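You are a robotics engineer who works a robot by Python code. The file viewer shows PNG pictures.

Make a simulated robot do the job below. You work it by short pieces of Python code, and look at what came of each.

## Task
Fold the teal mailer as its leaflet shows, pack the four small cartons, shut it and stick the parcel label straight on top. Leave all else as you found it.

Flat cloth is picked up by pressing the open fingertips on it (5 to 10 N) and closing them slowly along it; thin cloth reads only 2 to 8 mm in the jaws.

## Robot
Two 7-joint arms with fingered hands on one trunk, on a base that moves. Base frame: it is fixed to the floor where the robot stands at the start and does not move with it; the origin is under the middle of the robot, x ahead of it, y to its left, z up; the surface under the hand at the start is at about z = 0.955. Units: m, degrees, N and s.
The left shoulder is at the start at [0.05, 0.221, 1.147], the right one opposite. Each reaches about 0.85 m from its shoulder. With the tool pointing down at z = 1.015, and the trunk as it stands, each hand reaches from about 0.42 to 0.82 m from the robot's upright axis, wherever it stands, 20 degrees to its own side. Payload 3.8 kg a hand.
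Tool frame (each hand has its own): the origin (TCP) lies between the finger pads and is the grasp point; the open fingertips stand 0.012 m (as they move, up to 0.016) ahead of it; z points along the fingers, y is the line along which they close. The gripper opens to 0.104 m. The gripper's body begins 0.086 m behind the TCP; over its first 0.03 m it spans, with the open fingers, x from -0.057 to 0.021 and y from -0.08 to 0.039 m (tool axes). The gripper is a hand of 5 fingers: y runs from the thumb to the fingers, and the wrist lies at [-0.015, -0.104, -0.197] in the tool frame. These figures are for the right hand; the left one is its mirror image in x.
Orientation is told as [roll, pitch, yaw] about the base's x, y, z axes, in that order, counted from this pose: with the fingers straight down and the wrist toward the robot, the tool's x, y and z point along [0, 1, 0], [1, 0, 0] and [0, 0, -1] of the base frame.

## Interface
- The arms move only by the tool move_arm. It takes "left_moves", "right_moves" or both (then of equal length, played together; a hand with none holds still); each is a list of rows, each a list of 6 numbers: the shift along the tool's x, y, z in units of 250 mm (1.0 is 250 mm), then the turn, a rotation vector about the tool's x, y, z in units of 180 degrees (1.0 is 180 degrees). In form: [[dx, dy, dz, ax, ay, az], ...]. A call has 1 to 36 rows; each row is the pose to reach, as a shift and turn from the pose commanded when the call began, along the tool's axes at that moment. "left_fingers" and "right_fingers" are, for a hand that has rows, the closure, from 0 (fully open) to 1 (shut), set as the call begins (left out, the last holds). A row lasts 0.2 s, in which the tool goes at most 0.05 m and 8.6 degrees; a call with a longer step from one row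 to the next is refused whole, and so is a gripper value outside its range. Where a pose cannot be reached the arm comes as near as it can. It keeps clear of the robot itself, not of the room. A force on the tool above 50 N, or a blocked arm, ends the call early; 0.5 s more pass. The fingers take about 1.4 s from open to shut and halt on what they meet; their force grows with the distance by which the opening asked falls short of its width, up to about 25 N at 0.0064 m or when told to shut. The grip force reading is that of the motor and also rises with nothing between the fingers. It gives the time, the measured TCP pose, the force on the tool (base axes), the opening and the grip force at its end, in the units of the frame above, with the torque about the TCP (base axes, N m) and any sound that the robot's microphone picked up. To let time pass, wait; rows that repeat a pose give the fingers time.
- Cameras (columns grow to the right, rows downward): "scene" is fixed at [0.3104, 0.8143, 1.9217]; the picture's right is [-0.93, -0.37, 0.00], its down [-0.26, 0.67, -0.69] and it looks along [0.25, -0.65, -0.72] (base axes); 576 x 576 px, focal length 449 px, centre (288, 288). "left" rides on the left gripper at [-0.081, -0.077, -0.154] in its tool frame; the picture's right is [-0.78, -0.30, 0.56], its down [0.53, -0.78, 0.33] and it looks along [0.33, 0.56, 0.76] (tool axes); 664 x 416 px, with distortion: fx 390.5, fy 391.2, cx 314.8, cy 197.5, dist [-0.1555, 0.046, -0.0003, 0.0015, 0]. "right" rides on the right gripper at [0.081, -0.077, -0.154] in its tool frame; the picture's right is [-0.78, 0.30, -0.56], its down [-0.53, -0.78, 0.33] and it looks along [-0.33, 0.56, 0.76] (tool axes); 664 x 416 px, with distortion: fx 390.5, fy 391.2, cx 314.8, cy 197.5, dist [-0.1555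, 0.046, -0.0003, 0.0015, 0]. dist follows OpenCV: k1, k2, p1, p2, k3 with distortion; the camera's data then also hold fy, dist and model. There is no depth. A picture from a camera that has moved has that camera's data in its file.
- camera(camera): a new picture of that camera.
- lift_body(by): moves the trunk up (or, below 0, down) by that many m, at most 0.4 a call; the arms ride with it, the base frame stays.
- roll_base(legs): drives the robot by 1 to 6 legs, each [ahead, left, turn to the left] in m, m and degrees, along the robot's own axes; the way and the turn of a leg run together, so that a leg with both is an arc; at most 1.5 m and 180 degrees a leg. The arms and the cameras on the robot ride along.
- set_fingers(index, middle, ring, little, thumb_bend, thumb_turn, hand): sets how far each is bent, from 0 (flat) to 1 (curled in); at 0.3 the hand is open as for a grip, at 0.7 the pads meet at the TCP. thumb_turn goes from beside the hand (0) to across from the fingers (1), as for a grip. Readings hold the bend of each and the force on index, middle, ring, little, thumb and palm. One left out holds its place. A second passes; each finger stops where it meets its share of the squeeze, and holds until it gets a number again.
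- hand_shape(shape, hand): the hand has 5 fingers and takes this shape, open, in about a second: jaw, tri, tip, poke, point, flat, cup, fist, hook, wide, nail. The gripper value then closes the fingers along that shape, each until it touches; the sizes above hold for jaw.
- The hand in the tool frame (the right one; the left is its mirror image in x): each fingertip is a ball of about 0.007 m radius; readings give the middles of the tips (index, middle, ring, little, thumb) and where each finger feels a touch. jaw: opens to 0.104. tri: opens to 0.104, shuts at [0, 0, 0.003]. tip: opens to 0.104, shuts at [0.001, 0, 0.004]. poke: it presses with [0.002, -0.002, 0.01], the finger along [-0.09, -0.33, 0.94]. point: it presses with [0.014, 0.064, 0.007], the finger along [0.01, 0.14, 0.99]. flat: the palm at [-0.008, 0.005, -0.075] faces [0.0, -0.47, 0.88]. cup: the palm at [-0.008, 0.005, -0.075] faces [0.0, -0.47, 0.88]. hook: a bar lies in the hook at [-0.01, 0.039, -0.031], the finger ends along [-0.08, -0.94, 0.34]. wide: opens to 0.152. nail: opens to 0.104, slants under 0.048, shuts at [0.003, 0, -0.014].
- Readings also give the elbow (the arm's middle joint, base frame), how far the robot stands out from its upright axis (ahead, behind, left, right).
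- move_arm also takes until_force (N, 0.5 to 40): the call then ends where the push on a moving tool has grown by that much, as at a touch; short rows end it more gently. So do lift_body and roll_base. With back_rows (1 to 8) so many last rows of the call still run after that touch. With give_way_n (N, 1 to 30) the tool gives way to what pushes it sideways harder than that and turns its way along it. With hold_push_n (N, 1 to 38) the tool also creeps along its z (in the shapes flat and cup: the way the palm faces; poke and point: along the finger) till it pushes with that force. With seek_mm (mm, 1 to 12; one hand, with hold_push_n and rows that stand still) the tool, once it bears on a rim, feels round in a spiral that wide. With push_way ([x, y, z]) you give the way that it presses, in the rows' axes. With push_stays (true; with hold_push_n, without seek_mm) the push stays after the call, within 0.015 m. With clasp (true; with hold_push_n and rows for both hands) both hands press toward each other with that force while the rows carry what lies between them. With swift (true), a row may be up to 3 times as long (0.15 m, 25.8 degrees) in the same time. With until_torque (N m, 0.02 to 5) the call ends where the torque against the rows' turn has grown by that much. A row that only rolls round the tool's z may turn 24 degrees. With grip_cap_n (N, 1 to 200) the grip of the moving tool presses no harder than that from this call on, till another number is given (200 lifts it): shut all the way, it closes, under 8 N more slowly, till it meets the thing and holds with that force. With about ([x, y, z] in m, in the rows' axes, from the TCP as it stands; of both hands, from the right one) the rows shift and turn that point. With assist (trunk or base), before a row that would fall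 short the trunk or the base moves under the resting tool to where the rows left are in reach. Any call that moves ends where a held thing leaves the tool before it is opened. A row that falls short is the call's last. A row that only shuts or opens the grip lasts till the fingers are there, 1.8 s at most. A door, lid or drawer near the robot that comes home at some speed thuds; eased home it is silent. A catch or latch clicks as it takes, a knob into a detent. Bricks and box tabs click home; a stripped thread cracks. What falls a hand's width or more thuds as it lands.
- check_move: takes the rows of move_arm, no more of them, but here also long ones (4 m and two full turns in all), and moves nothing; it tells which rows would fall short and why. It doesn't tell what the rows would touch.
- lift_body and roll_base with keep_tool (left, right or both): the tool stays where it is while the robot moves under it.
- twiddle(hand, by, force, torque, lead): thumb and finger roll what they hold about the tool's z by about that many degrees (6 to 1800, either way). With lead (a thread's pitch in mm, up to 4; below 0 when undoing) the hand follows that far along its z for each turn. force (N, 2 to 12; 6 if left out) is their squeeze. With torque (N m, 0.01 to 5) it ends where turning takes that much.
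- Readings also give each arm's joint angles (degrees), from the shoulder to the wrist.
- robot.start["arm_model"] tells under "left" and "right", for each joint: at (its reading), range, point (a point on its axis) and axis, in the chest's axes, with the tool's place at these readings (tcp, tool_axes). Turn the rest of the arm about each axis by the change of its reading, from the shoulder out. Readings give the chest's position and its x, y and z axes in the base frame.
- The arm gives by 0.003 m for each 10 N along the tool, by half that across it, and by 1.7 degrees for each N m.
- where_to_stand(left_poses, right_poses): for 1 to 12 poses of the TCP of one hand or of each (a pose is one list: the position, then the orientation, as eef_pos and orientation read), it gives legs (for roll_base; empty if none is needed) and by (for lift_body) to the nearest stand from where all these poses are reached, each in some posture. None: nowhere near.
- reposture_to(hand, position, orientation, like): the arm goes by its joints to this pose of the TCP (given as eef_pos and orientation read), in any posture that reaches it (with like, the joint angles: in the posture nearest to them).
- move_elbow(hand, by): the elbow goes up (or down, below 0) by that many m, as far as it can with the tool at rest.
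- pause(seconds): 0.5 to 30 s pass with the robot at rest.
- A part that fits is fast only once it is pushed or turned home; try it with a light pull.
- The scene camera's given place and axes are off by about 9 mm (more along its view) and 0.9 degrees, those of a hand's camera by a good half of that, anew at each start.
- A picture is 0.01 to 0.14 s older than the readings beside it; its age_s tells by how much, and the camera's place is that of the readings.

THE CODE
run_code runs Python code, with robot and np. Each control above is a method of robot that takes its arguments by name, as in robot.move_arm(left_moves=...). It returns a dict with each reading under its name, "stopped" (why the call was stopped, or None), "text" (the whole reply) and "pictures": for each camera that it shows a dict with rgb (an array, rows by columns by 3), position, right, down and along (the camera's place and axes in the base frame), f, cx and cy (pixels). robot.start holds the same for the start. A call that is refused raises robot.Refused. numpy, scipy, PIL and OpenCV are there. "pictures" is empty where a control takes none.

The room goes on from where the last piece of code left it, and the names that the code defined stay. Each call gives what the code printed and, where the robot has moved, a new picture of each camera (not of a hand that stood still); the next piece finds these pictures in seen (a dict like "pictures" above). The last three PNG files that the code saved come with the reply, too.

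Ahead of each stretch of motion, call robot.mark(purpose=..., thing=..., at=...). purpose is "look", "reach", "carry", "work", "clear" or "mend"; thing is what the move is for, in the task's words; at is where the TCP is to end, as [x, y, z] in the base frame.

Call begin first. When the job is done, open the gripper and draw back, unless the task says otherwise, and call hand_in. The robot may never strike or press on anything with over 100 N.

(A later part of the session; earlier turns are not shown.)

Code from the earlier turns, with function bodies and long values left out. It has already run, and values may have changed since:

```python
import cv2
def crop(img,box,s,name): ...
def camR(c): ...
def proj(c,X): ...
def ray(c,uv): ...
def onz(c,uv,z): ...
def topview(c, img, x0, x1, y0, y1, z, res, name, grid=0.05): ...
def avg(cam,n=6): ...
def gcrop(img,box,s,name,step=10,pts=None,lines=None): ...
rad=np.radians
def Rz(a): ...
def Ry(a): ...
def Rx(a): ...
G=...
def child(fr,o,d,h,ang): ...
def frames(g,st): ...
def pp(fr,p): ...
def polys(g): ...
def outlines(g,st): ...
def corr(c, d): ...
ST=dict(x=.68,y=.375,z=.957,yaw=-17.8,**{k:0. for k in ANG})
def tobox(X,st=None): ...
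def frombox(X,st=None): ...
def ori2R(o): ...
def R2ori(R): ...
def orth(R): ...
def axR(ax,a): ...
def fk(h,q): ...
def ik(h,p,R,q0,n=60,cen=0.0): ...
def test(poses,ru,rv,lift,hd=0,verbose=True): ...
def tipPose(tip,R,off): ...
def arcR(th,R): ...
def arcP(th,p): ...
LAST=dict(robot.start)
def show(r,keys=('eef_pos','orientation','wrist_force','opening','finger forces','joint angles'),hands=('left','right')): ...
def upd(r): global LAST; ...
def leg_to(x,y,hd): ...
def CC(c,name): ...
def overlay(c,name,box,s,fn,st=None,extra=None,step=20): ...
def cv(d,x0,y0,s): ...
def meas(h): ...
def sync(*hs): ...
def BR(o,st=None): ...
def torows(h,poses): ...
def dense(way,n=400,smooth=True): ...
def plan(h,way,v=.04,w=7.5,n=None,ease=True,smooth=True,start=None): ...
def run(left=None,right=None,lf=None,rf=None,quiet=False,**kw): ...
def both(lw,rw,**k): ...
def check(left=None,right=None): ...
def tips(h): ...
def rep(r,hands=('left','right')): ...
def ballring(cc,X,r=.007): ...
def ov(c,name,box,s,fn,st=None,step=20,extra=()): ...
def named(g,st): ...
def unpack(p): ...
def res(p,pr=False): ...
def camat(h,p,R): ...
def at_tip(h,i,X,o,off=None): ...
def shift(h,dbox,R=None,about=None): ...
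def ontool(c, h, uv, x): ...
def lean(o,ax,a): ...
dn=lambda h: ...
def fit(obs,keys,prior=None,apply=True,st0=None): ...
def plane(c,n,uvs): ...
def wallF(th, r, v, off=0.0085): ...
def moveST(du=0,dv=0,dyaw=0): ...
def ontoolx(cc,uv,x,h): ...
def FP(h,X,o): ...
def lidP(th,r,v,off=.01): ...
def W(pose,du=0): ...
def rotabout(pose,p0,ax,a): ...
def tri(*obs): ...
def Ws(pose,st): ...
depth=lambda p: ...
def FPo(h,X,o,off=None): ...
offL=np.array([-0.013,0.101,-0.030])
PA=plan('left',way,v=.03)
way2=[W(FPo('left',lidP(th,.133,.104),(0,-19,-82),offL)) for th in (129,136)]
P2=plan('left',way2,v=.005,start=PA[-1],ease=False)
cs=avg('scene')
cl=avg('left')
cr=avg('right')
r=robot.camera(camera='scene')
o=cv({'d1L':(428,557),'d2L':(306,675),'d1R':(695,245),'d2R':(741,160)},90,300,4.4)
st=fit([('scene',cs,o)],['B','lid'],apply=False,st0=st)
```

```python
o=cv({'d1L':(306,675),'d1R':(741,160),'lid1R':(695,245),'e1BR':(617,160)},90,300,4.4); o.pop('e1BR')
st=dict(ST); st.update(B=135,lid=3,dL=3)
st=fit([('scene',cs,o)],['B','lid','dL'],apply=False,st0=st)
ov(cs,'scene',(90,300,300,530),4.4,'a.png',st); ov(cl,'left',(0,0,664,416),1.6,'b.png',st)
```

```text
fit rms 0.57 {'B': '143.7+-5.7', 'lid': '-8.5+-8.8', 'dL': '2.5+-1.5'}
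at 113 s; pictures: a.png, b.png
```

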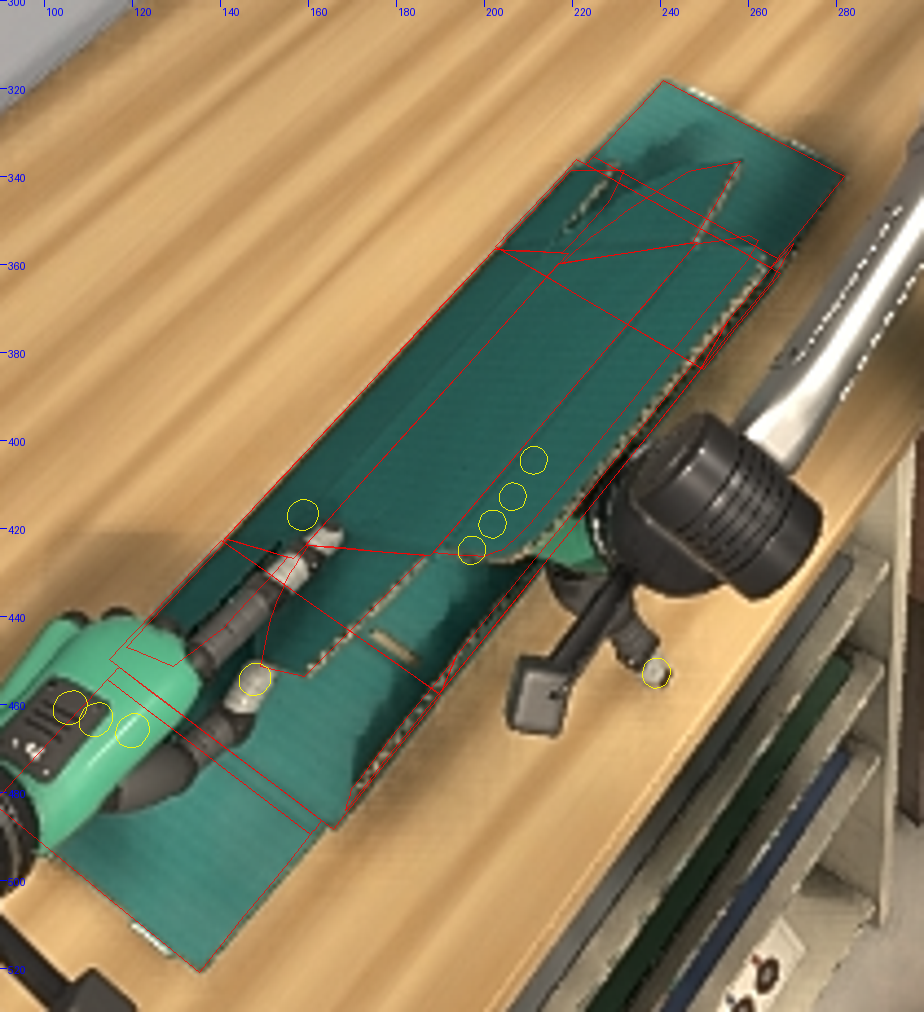

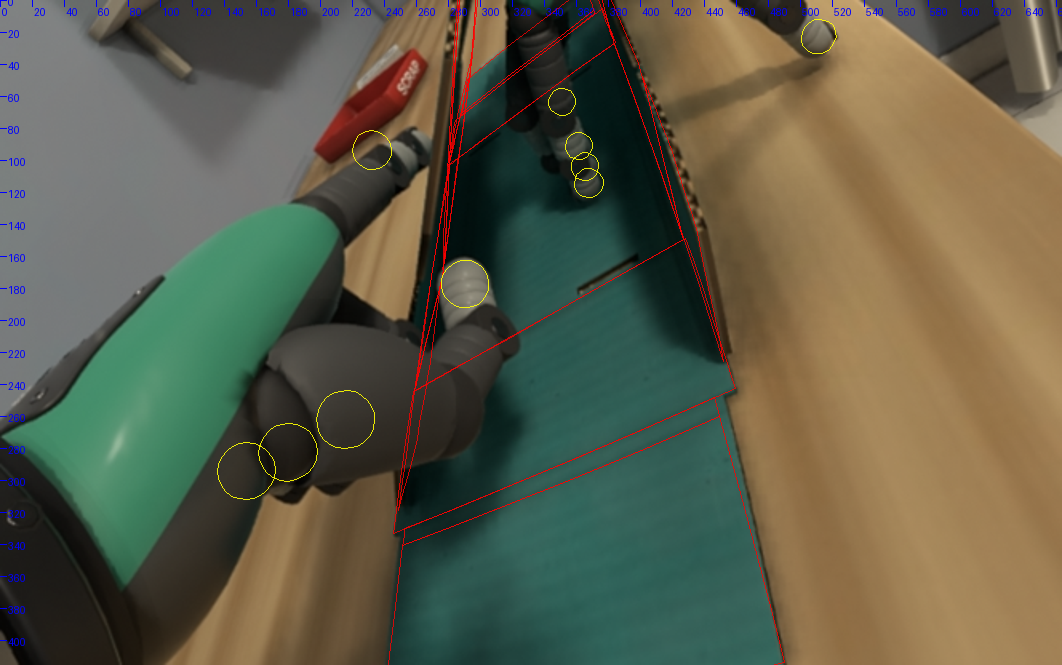

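```python
def earP(w,s,e,h,L,th,off=.009):
    su=1 if w=='B' else -1; sv=1 if s=='L' else -1; t=rad(th); e=rad(e)
    H=np.array([su*G['a'],sv*G['be'],0]); wv=np.array([su*np.cos(t),0,np.sin(t)]); n=np.array([-su*np.sin(t),0,np.cos(t)]); vh=np.array([0,sv,0])
    d=np.cos(e)*vh+np.sin(e)*n; m=np.cos(e)*n-np.sin(e)*vh
    return H+h*wv+L*d-off*m
way=[W(FPo('left',lidP(th,r,v),(0,p,y),offL)) for th,r,v,p,y in [(118,.133,.104,-20,-82),(100,.133,.106,-20,-83),(82,.13,.11,-18,-84),(66,.12,.125,-14,-84),(52,.085,.16,-6,-84)]]
way.append(W(FPo('left',earP('B','L',0,.04,.058,66,off=.028),(0,2,-84),offL)))
PA=plan('left',way,v=.036); print(len(PA),earP('B','L',0,.04,.058,66,off=.028))
t=check(left=PA)
if 'every row' in t:
    robot.mark(purpose='reach',thing='teal mailer: back left ear',at=[float(v) for v in PA[-1][0]])
    r=run(left=PA)
```

```text
9 [0.11603053 0.16629436 0.02515319]
check: every row is in reach
left fingertips at the last pose, as now bent (base frame): [[0.833, 0.538, 0.977], [0.871, 0.639, 1.011], [0.886, 0.64, 1.017], [0.898, 0.639, 1.021], [0.84, 0.605, 0.979]]
t 114.8 stopped: None ['right_still pressing with: 18', 'right_touch: [-, [-0.0101, 0.0619, 0.0116], -, -, -]', "left joints allow a turn about the tool's z of: [20.0, -210.0]"]
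  left box [ 0.1195  0.2675 -0.0043] ori [  0.3   1.5 -83.9] err [ 1.2 -1.5 -3. ] F [0.5 0.6 0.9] ff [0.0, 0.0, 0.1, 0.1, 0.1, 0.1] open 0.0504 q [74.7, 36.9, -35.9, 53.4, 84.5, -96.6, -69.7]
     idx [0.1178 0.1701 0.0172] mid [0.1284 0.2746 0.0529] thumb [0.105  0.2346 0.0217]
at 115 s; pictures: scene, left
```

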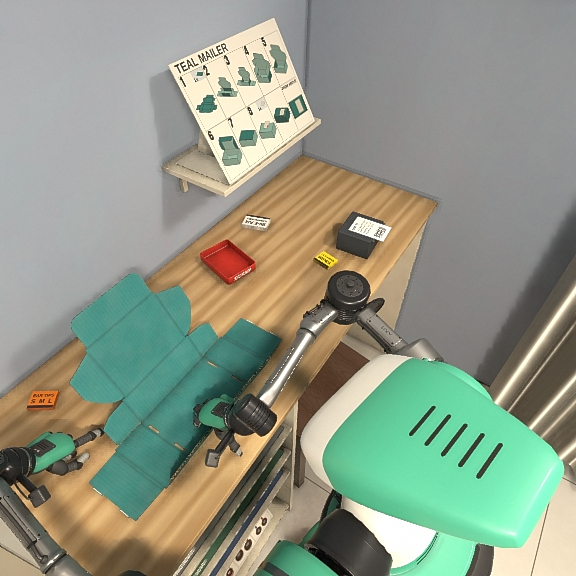

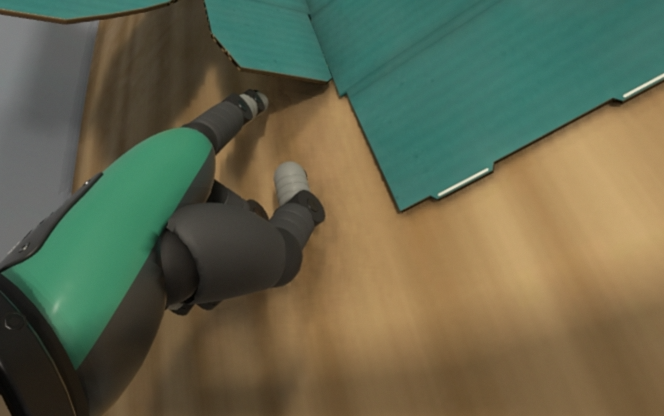

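```python
cs=avg('scene'); cl=avg('left')
ST.update(B=62,lid=-1,dL=0)
ov(cs,'scene',(50,260,300,530),3.8,'a.png'); ov(cl,'left',(0,0,664,416),1.6,'b.png'); print(LAST['left_fingertips'])
```

```text
[[-0.0118, 0.0961, -0.0241], [0.0099, -0.0076, -0.057], [0.0254, -0.0098, -0.0627], [0.0374, -0.0099, -0.0665], [-0.0177, 0.0305, -0.0269]]
at 115 s; pictures: a.png, b.png
```

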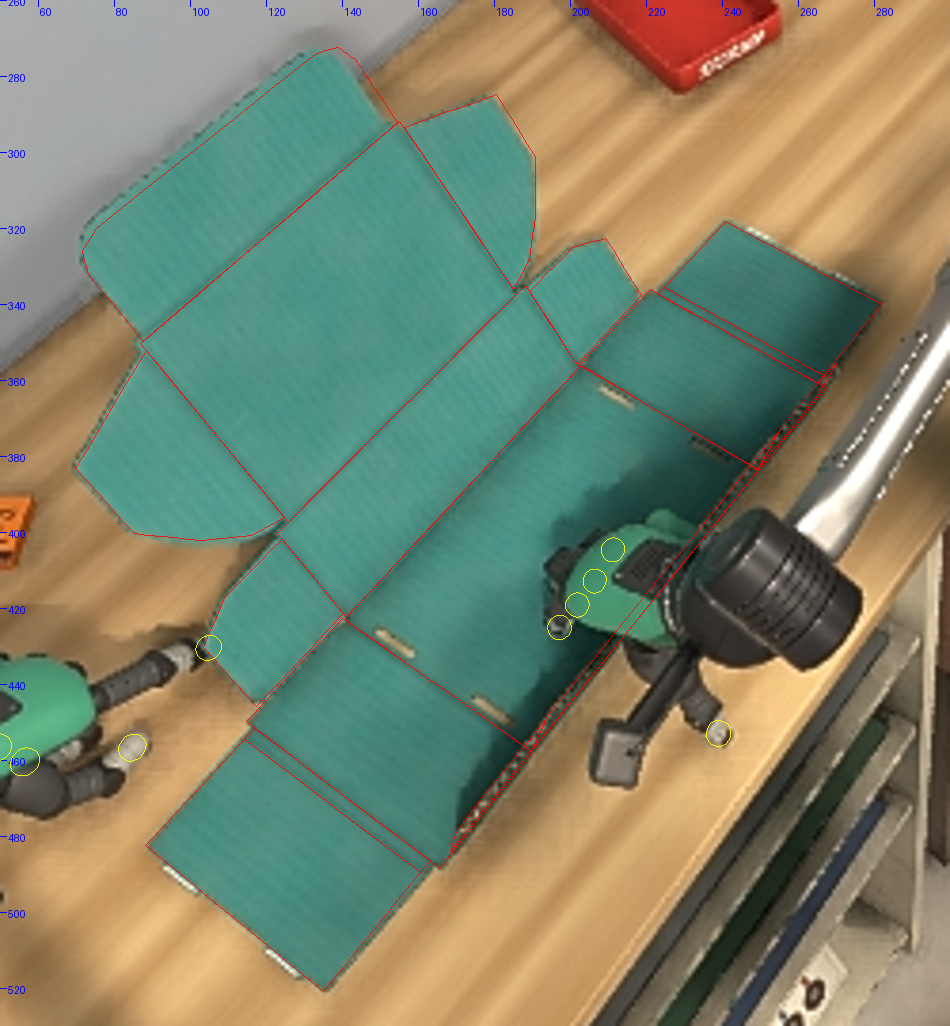

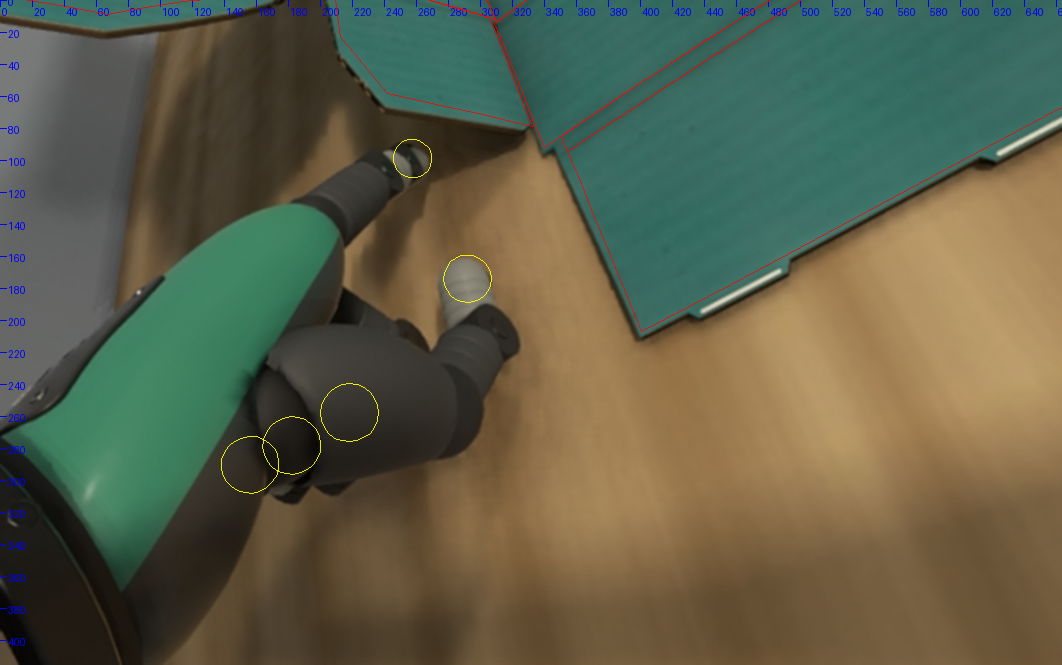

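```python
ST.update(B=61.5,lid=-0.5)
sw=[(0,.037,.058,63,2,-84),(6,.036,.058,76,2,-83),(32,.035,.057,74,2,-79),(60,.034,.056,69,2,-74),(90,.033,.055,62,2,-68),(120,.031,.054,57,2,-62),(145,.029,.053,55,2,-57),(163,.028,.052,54,2,-54)]
way=[W(FP('left',earP('B','L',e,h,L,th),(0,p,y))) for e,h,L,th,p,y in sw]
for e,h,L,th,p,y in sw: print(earP('B','L',e,h,L,th).round(3))
PA=plan('left',way,v=.018,w=5); print(len(PA))
t=check(left=PA)
if 'every row' in t:
    robot.mark(purpose='work',thing='teal mailer: back left ear',at=[float(v) for v in PA[-1][0]])
    r=run(left=PA)
```

```text
[0.099 0.166 0.029]
[0.086 0.167 0.034]
[0.062 0.161 0.04 ]
[0.045 0.144 0.048]
[0.041 0.117 0.055]
[0.048 0.089 0.054]
[0.06  0.07  0.045]
[0.071 0.061 0.037]
13
check: every row is in reach
left fingertips at the last pose, as now bent (base frame): [[0.772, 0.443, 0.989], [0.749, 0.545, 1.025], [0.762, 0.554, 1.031], [0.773, 0.559, 1.035], [0.739, 0.5, 0.994]]
t 117.9 stopped: None ['left_touch: [[-0.0033, 0.0999, -0.0183], -, -, -, -]', 'right_still pressing with: 18', 'right_touch: [-, [-0.01, 0.0617, 0.011], -, -, -]', "left joints allow a turn about the tool's z of: [150.0, -180.0]"]
  left box [0.0211 0.15   0.0106] ori [  0.    2.  -54.2] err [-0.8  1.1 -2.5] F [-0.7  0.5  0.1] ff [0.7, 0.0, 0.1, 0.1, 0.0, 0.1] open 0.0466 q [58.4, 49.0, -36.7, 106.3, 74.4, -80.9, -7.0]
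     idx [0.0686 0.0696 0.0277] mid [0.0259 0.1603 0.0678] thumb [0.0251 0.1141 0.0364]
at 118 s; pictures: scene, left
```

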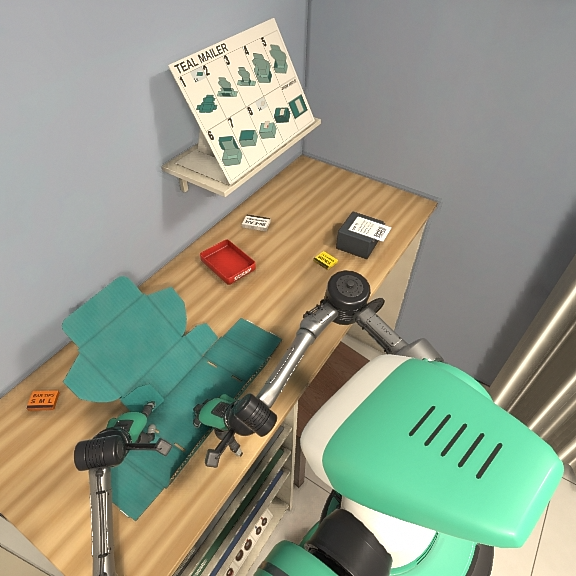

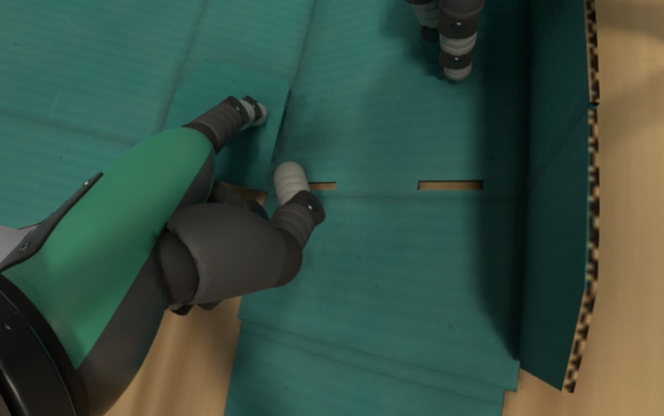

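```python
cs=avg('scene'); cl=avg('left'); cr=avg('right')
st=dict(ST); st.update(B=53,eBL=145)
ov(cs,'scene',(50,260,300,530),3.8,'a.png',st); ov(cl,'left',(100,0,500,300),2.5,'b.png',st); ov(cr,'right',(0,0,664,416),1.6,'c.png',st);print(LAST['left_fingertips'])
```

```text
[[-0.0085, 0.0923, -0.0203], [0.0099, -0.0076, -0.057], [0.0254, -0.0098, -0.0627], [0.0374, -0.0099, -0.0665], [-0.0177, 0.0305, -0.0269]]
at 118 s; pictures: a.png, b.png, c.png
```

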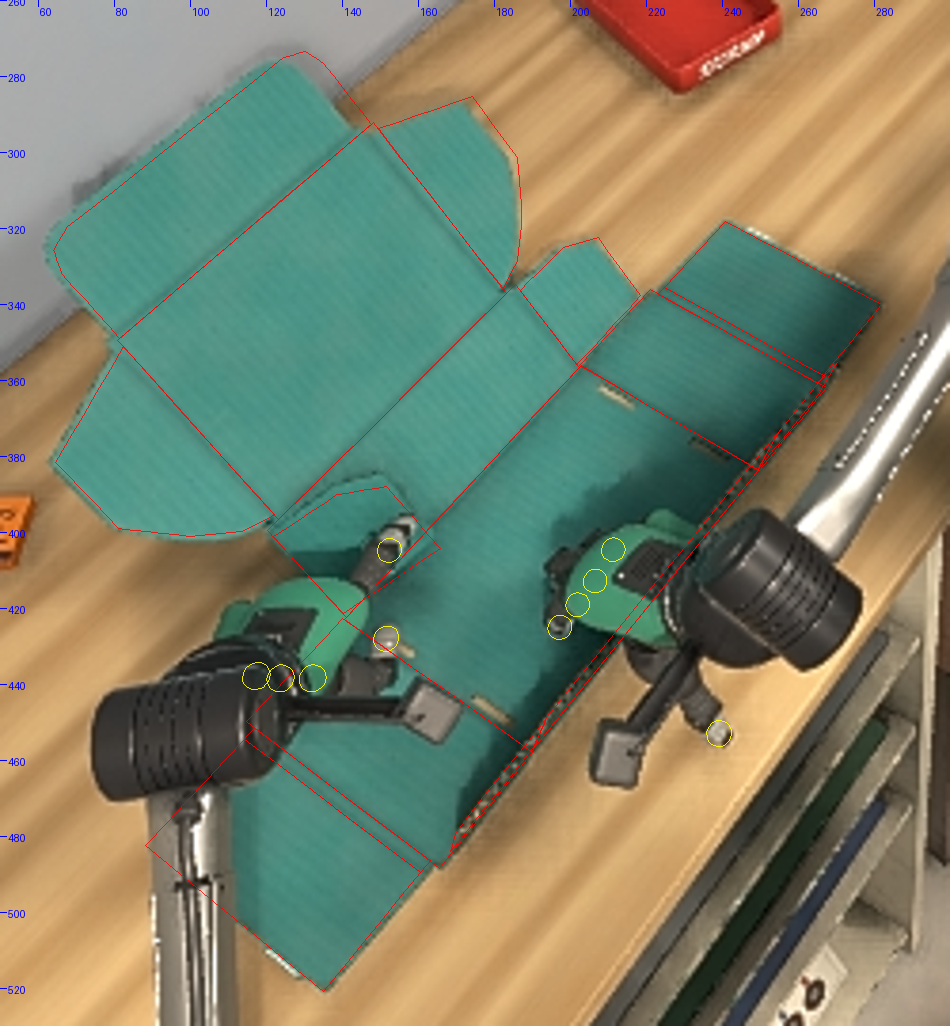

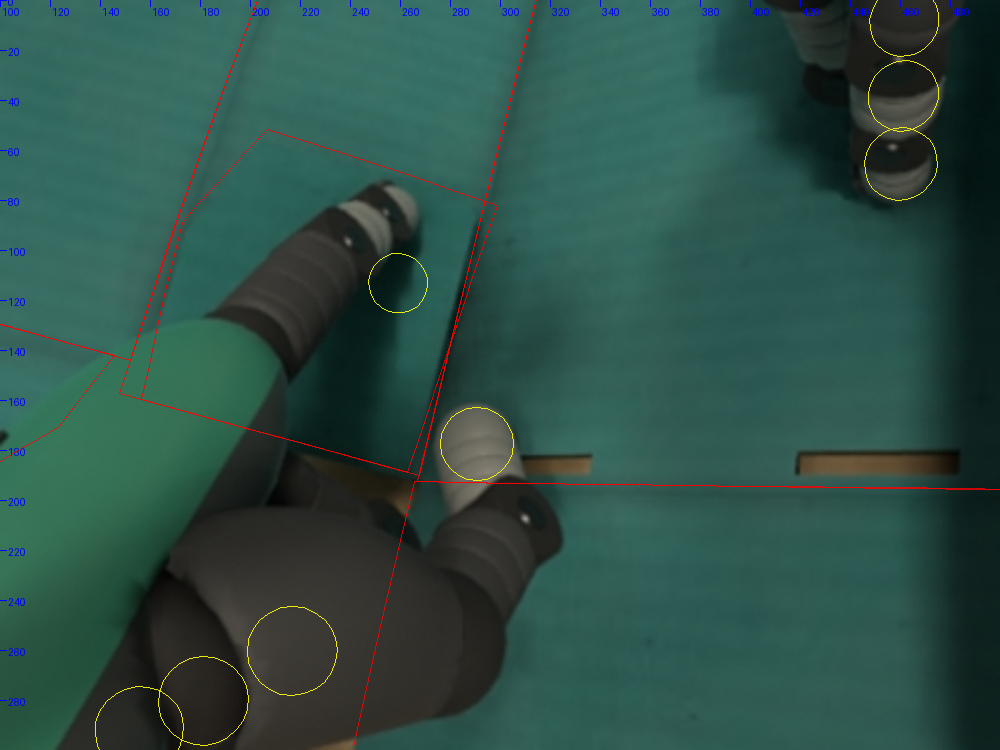

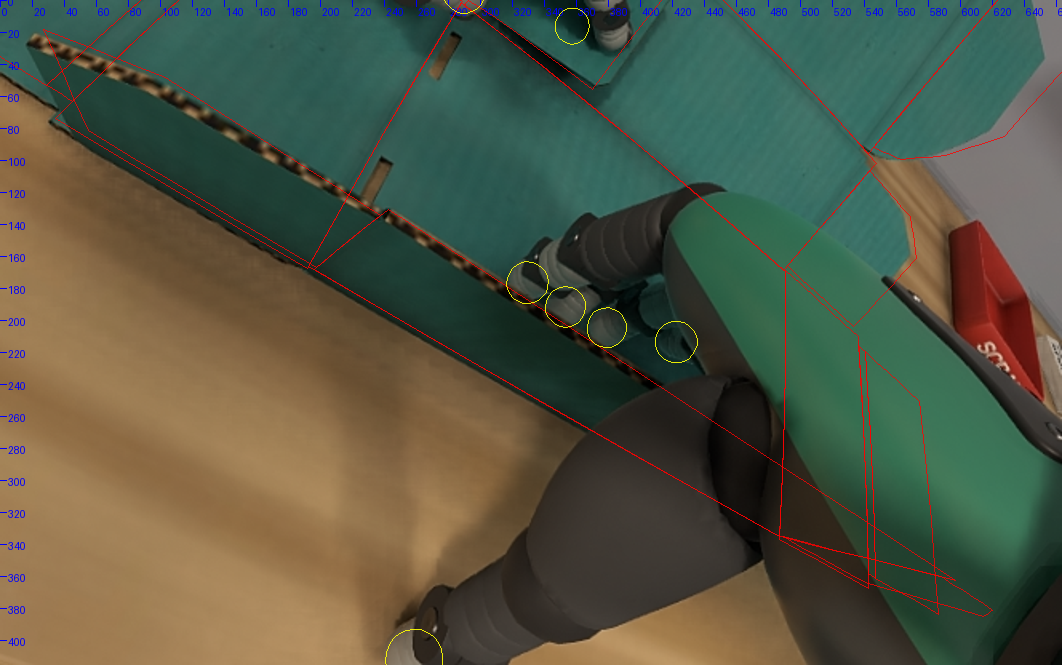

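```python
pts=[(earP('B','L',130,.031,.054,56),-58),(earP('B','L',95,.033,.055,61),-64),([0.022,0.152,0.048],-69),([-0.035,0.195,0.04],-73),([-0.095,0.2,0.031],-75),(earP('F','L',0,.035,.060,72,off=.024),-75)]
way=[W(FP('left',X,(0,2,y))) for X,y in pts]
PL=plan('left',way,v=.032); print(len(PL),pts[-1])
n=len(PL)
sync('right'); 
seq=[(0,0)]*(n-7)+[(0,.008),(-.008,.014),(-.026,.014),(-.039,.010),(-.04,.005),(-.04,.002),(-.04,0.0005)]
PR=[shift('right',[0,dv,dz]) for dv,dz in seq]
t=check(left=PL,right=PR)
if 'every row' in t:
    robot.mark(purpose='reach',thing='teal mailer: front left ear',at=[float(v) for v in PL[-1][0]])
    r=run(left=PL,right=PR)
```

```text
10 (array([-0.10782274,  0.16829436,  0.02587057]), -75)
check: every row is in reach
left fingertips at the last pose, as now bent (base frame): [[0.612, 0.58, 0.983], [0.634, 0.687, 1.013], [0.649, 0.691, 1.019], [0.661, 0.692, 1.023], [0.608, 0.649, 0.982]]
right fingertips at the last pose, as now bent (base frame): [[0.648, 0.409, 0.954], [0.645, 0.392, 0.953], [0.642, 0.375, 0.957], [0.636, 0.361, 0.976], [0.532, 0.432, 0.96]]
t 121.7 stopped: None ['right_touch: [-, [-0.0087, 0.0689, 0.0097], -, -, -]', "left joints allow a turn about the tool's z of: [160.0, -40.0]", "right joints allow a turn about the tool's z of: [300.0, -60.0]"]
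  left box [-0.1213  0.2699 -0.0017] ori [  0.3   1.7 -75.4] err [ 1.2  2.1 -4. ] F [ 0.3  0.3 -0.1] ff [0.1, 0.0, 0.1, 0.0, 0.0, 0.0] open 0.0502 q [30.6, 104.1, -26.5, 126.1, 125.7, -54.4, -51.1]
     idx [-0.1073  0.1739  0.0204] mid [-0.113   0.2779  0.0567] thumb [-0.1307  0.2352  0.0242]
  right box [-0.1038  0.0045  0.0098] ori [ 0.   0.2 -2.8] err [-4.1  2.1 -1.6] F [-5.5  0.4 16.1] ff [0.0, 15.7, 0.0, 0.1, 0.0, 0.0] open 0.1016 q [107.1, 28.6, -93.7, 125.5, -119.9, 88.8, -85.0]
     idx [-0.0458  0.0077  0.0065] mid [-0.0388 -0.0112  0.0063] thumb [-0.1625  0.0077  0.0078]
at 122 s; pictures: scene, right, left
```

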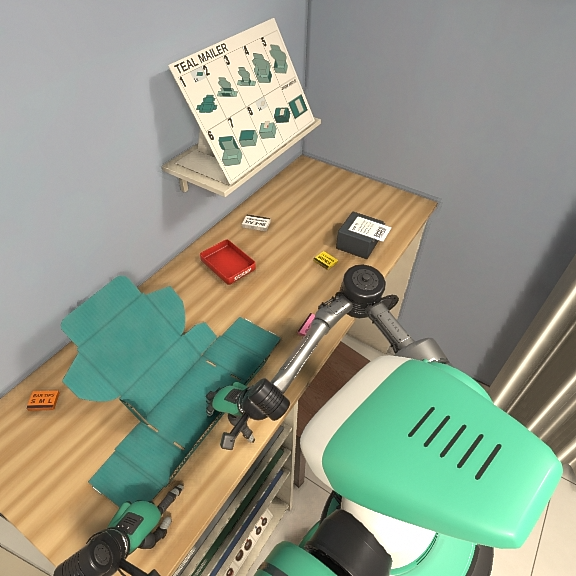

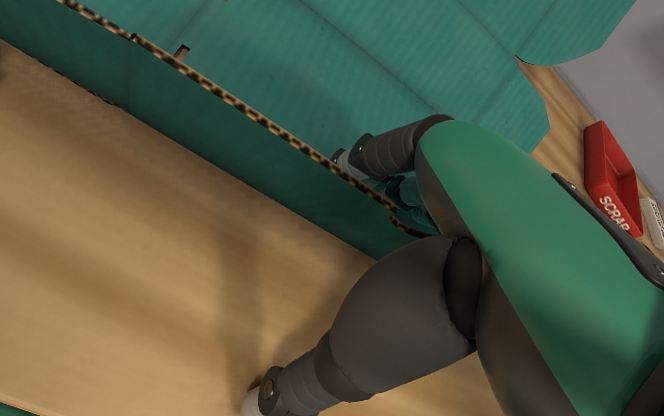

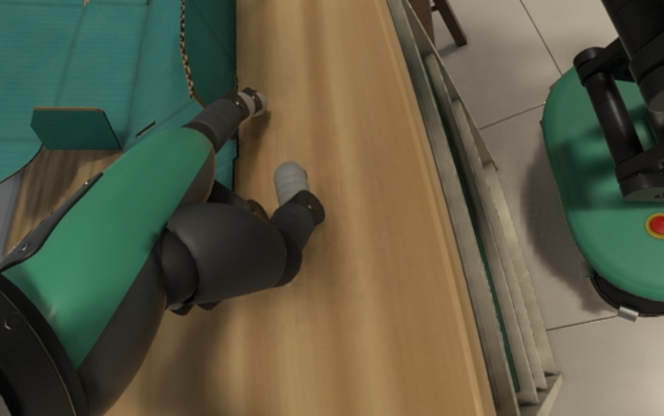

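```python
cs=avg('scene'); cl=avg('left'); cr=avg('right')
ST.update(B=54,eBL=84)
ov(cs,'scene',(50,260,300,530),3.8,'a.png'); ov(cl,'left',(0,0,400,300),2.5,'b.png'); ov(cr,'right',(0,0,664,416),1.6,'c.png');print(LAST['left_fingertips'])
```

```text
[[-0.0104, 0.0958, -0.025], [0.0104, -0.0073, -0.0581], [0.0254, -0.0098, -0.0627], [0.0374, -0.0099, -0.0665], [-0.0177, 0.0305, -0.0269]]
at 122 s; pictures: a.png, b.png, c.png
```

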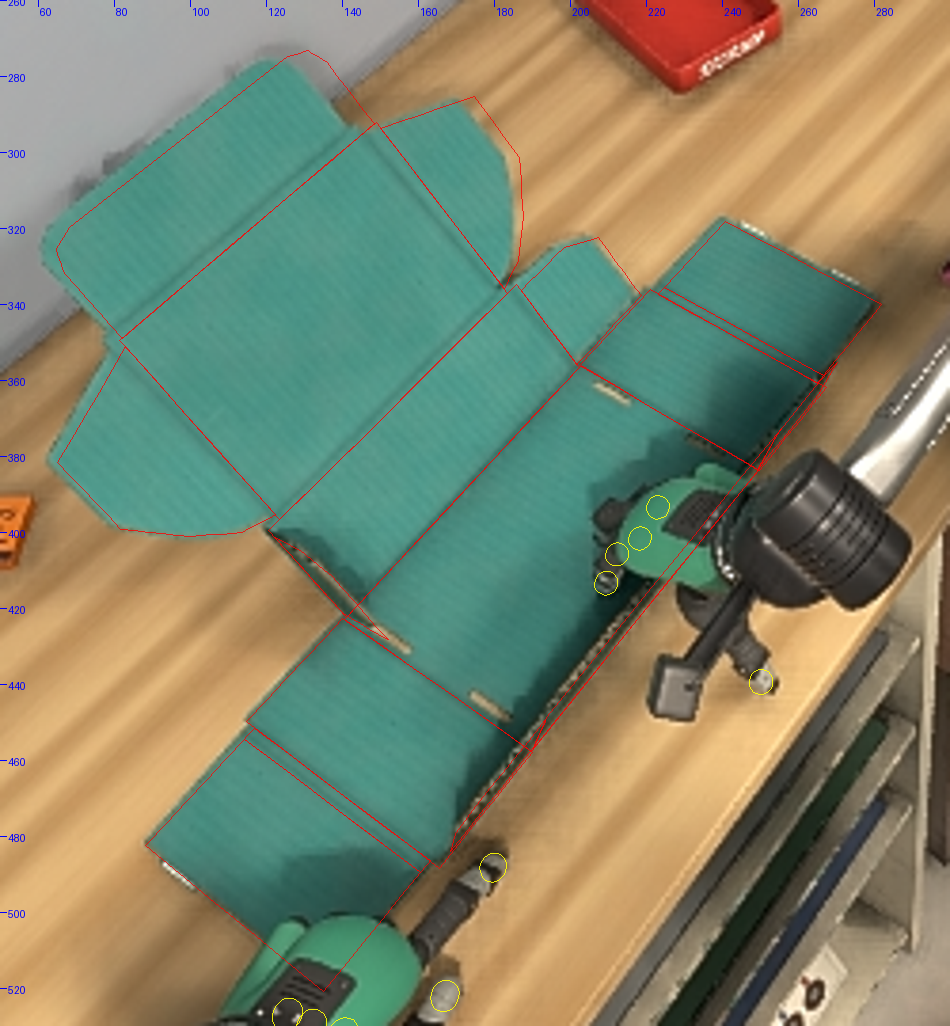

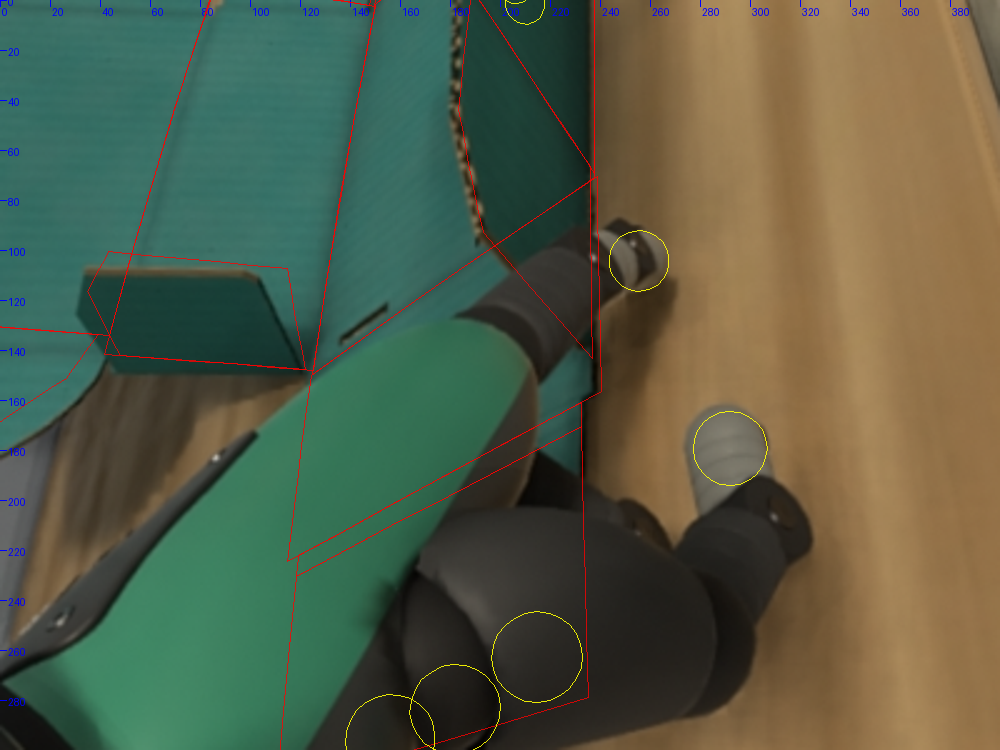

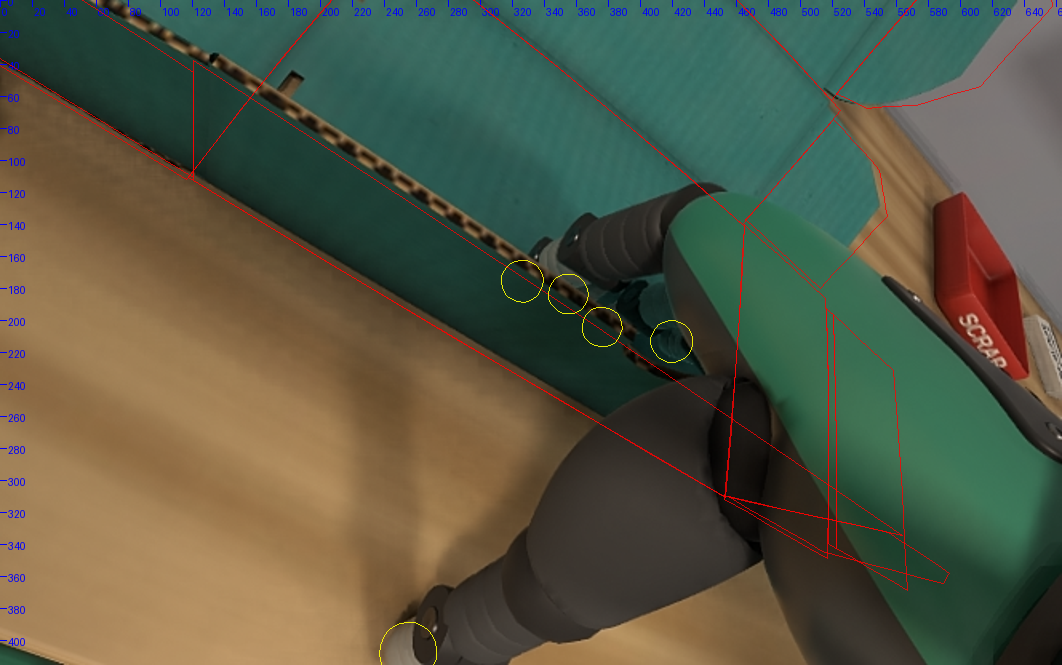

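```python
gcrop(cs['rgb'],(190,300,300,400),9,'a.png',10); gcrop(cs['rgb'],(70,400,200,530),8,'b.png',10); gcrop(cs['rgb'],(50,260,200,410),6.5,'c.png',10)
```

```text
at 122 s; pictures: a.png, b.png, c.png
```

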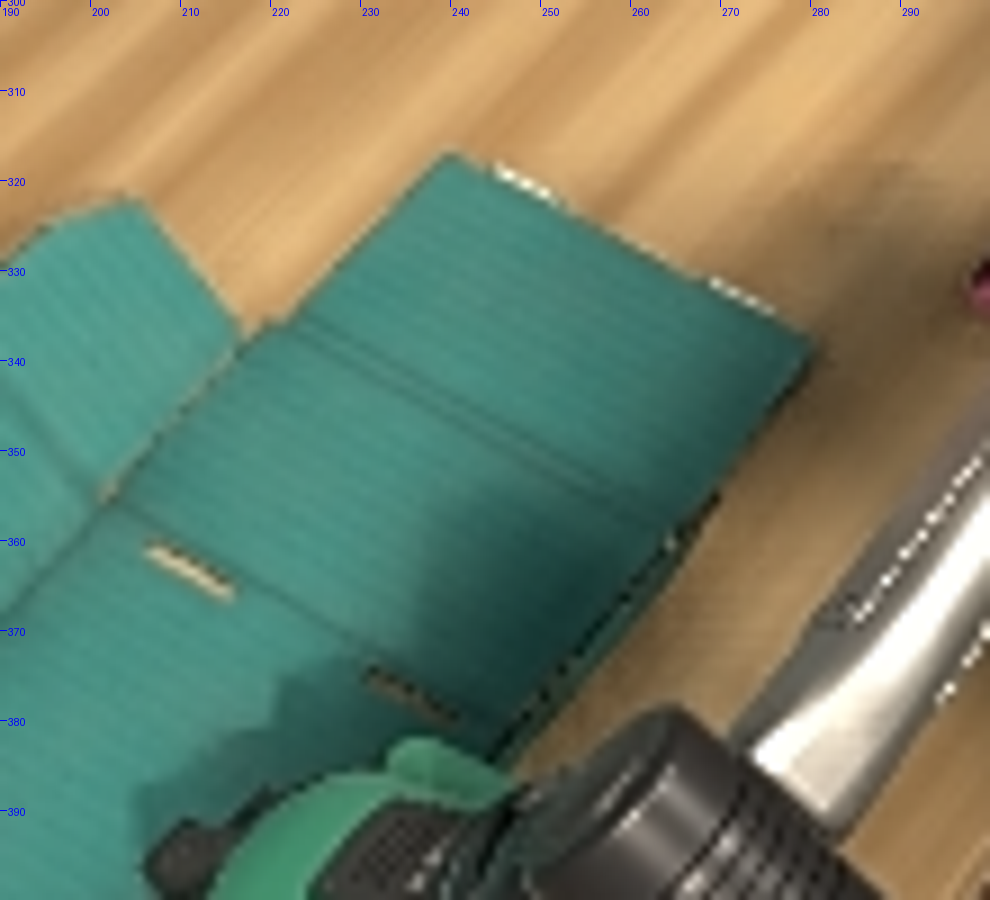

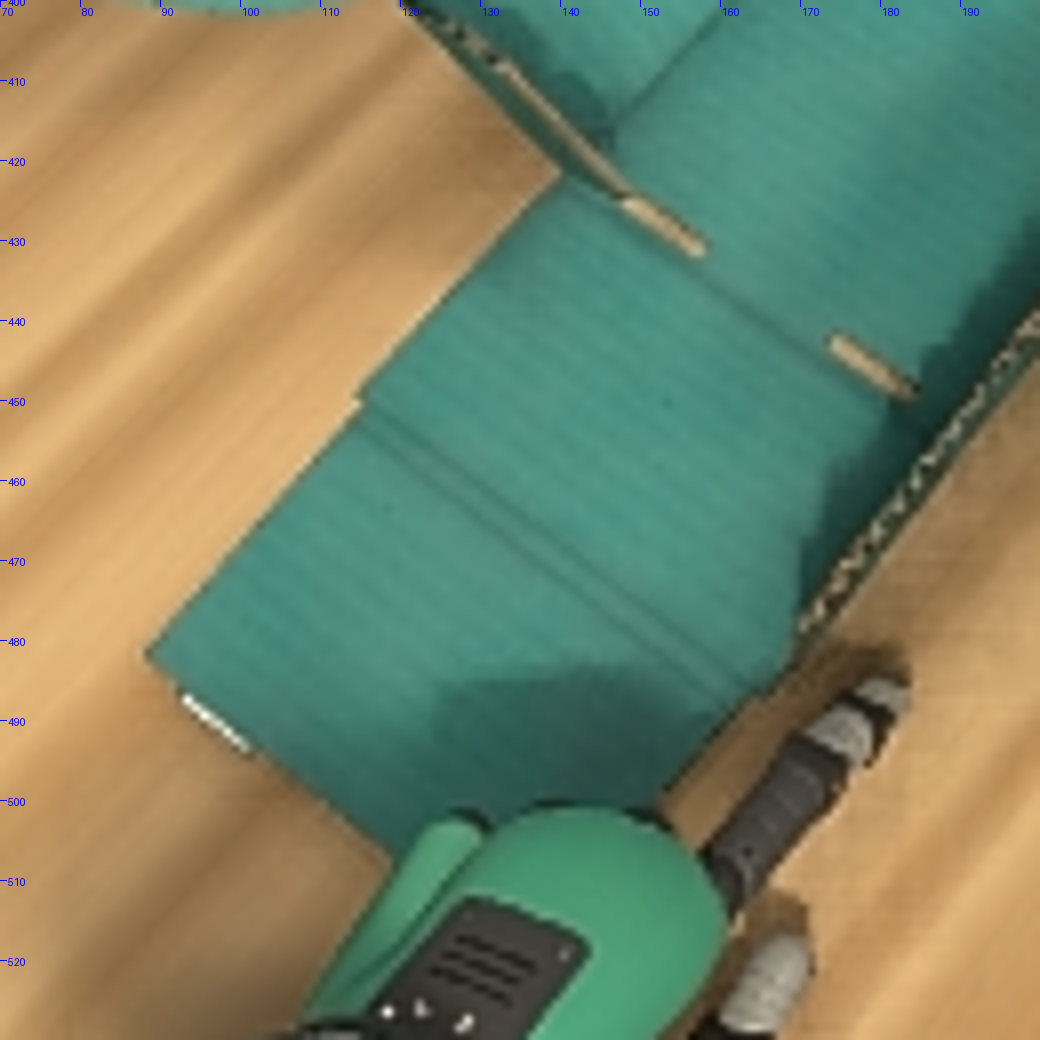

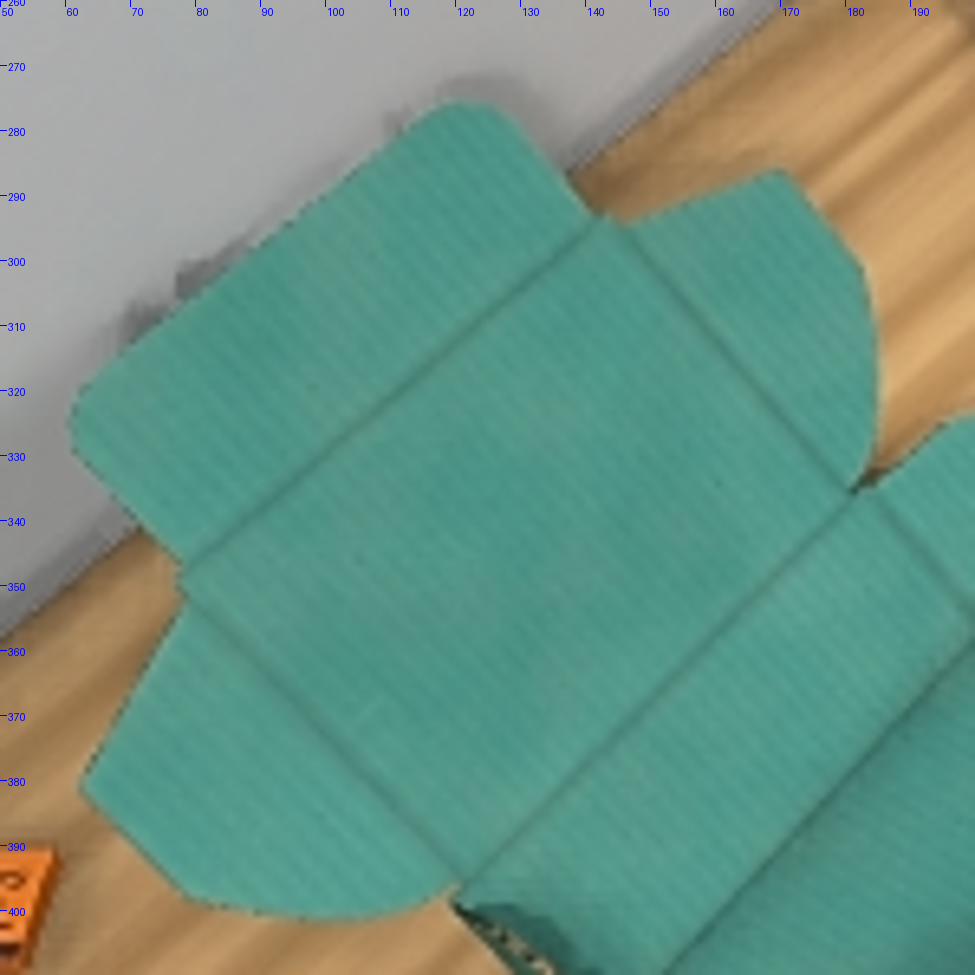

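```python
o={}
o.update(cv({'innBR':(450,151),'innFR':(819,343),'slotBR':(190,572),'outBR':(268,320)},190,300,9))
o.update(cv({'innBL':(143,655),'slotBL':(664,227),'slotFL':(871,367),'outBL':(355,399)},70,400,8))
o.update(cv({'d1L':(78,787),'d1R':(780,167),'lid0R':(853,491),'lid0L':(462,883)},50,260,6.5))
fit([('scene',cs,o)],['x','y','yaw','B','lid'])
sw=[(0,.035,.059,73,2,-75),(6,.034,.058,85,2,-75),(32,.033,.057,83,2,-76),(60,.033,.056,79,2,-77),(90,.032,.055,73,2,-78),(120,.031,.054,68,2,-80),(145,.029,.053,65,2,-81),(170,.028,.052,63,2,-82)]
way=[W(FP('left',earP('F','L',e,h,L,th),(0,p,y))) for e,h,L,th,p,y in sw]
for e,h,L,th,p,y in sw: print(earP('F','L',e,h,L,th).round(3))
PA=plan('left',way,v=.018,w=5); print(len(PA))
t=check(left=PA)
if 'every row' in t:
    robot.mark(purpose='work',thing='teal mailer: front left ear',at=[float(v) for v in PA[-1][0]])
    r=run(left=PA); rep(r,['right'])
```

```text
fit rms 0.58 {'x': '0.6946+-0.0005', 'y': '0.3923+-0.0005', 'yaw': '-10.9+-0.1', 'B': '48.1+-2.1', 'lid': '-0.1+-3.5'}
[-0.093  0.167  0.031]
[-0.08   0.167  0.034]
[-0.056  0.161  0.036]
[-0.037  0.144  0.041]
[-0.031  0.117  0.047]
[-0.038  0.089  0.048]
[-0.052  0.07   0.042]
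[-0.071  0.059  0.033]
12
check: every row is in reach
left fingertips at the last pose, as now bent (base frame): [[0.637, 0.467, 0.986], [0.663, 0.568, 1.022], [0.678, 0.57, 1.027], [0.69, 0.569, 1.031], [0.633, 0.532, 0.99]]
t 125.3 stopped: None ['left_touch: [[-0.009, 0.0926, -0.0155], -, -, -, -]', 'right_touch: [-, [-0.009, 0.0633, 0.0108], -, -, -]', "left joints allow a turn about the tool's z of: [160.0, -180.0]"]
  left box [-0.0704  0.1603  0.007 ] ori [  0.4   1.8 -82. ] err [ 3.   1.1 -2.5] F [1.3 0.5 0.6] ff [0.6, 0.0, 0.0, 0.1, 0.0, 0.0] open 0.0461 q [49.2, 56.2, -29.2, 117.4, 91.5, -84.7, -28.9]
     idx [-0.0625  0.0698  0.0228] mid [-0.0613  0.1671  0.0654] thumb [-0.0838  0.1268  0.0328]
t 125.3 stopped: None ['left_touch: [[-0.009, 0.0926, -0.0155], -, -, -, -]', 'right_touch: [-, [-0.009, 0.0633, 0.0108], -, -, -]', "left joints allow a turn about the tool's z of: [160.0, -180.0]"]
  right box [-0.1021  0.0046  0.0112] ori [ 0.1 -0.2 -3.3] err [ 1.   0.3 -0.2] F [ 6.6 -0.1 15.7] ff [0.0, 16.3, 0.0, 0.0, 0.0, 0.0] open 0.1016 q [107.2, 28.7, -93.7, 125.1, -120.3, 88.7, -85.2]
     idx [-0.044   0.0073  0.0083] mid [-0.0428 -0.0099  0.0082] thumb [-0.1618  0.008   0.0084]
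at 125 s; pictures: scene, right, left
```

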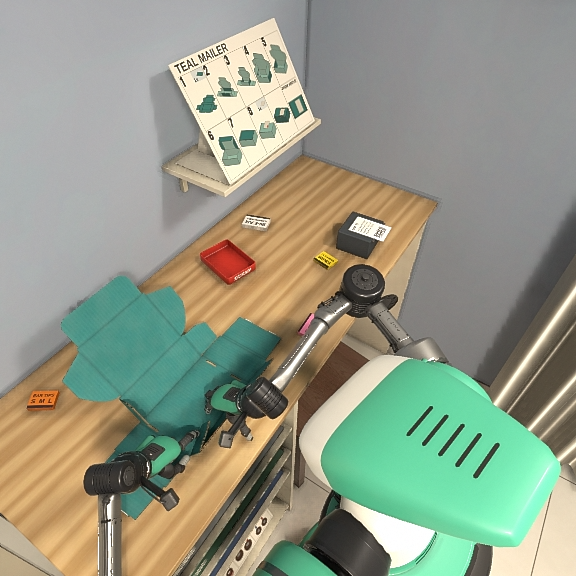

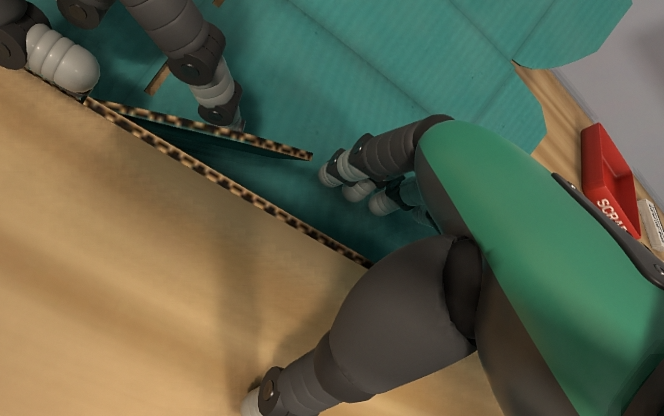

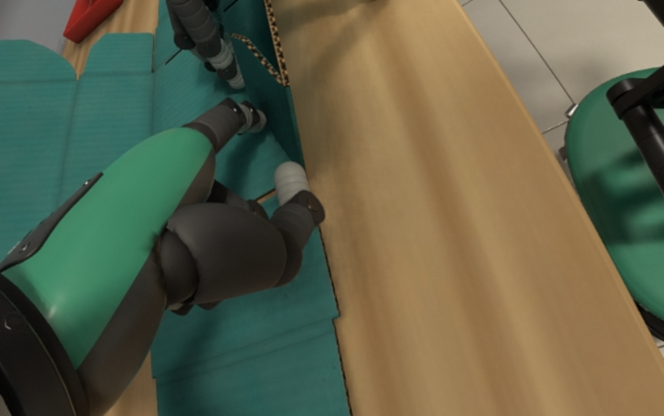

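```python
cs2=avg('scene'); cl=avg('left'); cr=avg('right')
st=dict(ST); st.update(F=62,eFL=160)
ov(cs2,'scene',(50,260,300,530),3.8,'a.png',st); ov(cl,'left',(100,0,500,300),2.5,'b.png',st); ov(cr,'right',(0,0,500,320),2,'c.png',st)
def shiftpx(a,b,box):
    x0,y0,x1,y1=box; A=cv2.cvtColor(a[y0:y1,x0:x1],cv2.COLOR_RGB2GRAY).astype(np.float32); B=cv2.cvtColor(b[y0:y1,x0:x1],cv2.COLOR_RGB2GRAY).astype(np.float32)
    A=a[y0:y1,x0:x1].astype(np.float32); B=b[y0:y1,x0:x1].astype(np.float32); A=(A[...,1]-A[...,0]); B=(B[...,1]-B[...,0])
    w=np.eye(2,3,dtype=np.float32); _,w=cv2.findTransformECC(A,B,w,cv2.MOTION_TRANSLATION); return w[:,2].round(2)
print(shiftpx(cs['rgb'],cs2['rgb'],(55,265,195,345)),shiftpx(cs['rgb'],cs2['rgb'],(215,305,275,345)))
```

```text
[0.06 0.05] [0.09 0.06]
at 125 s; pictures: a.png, b.png, c.png
```

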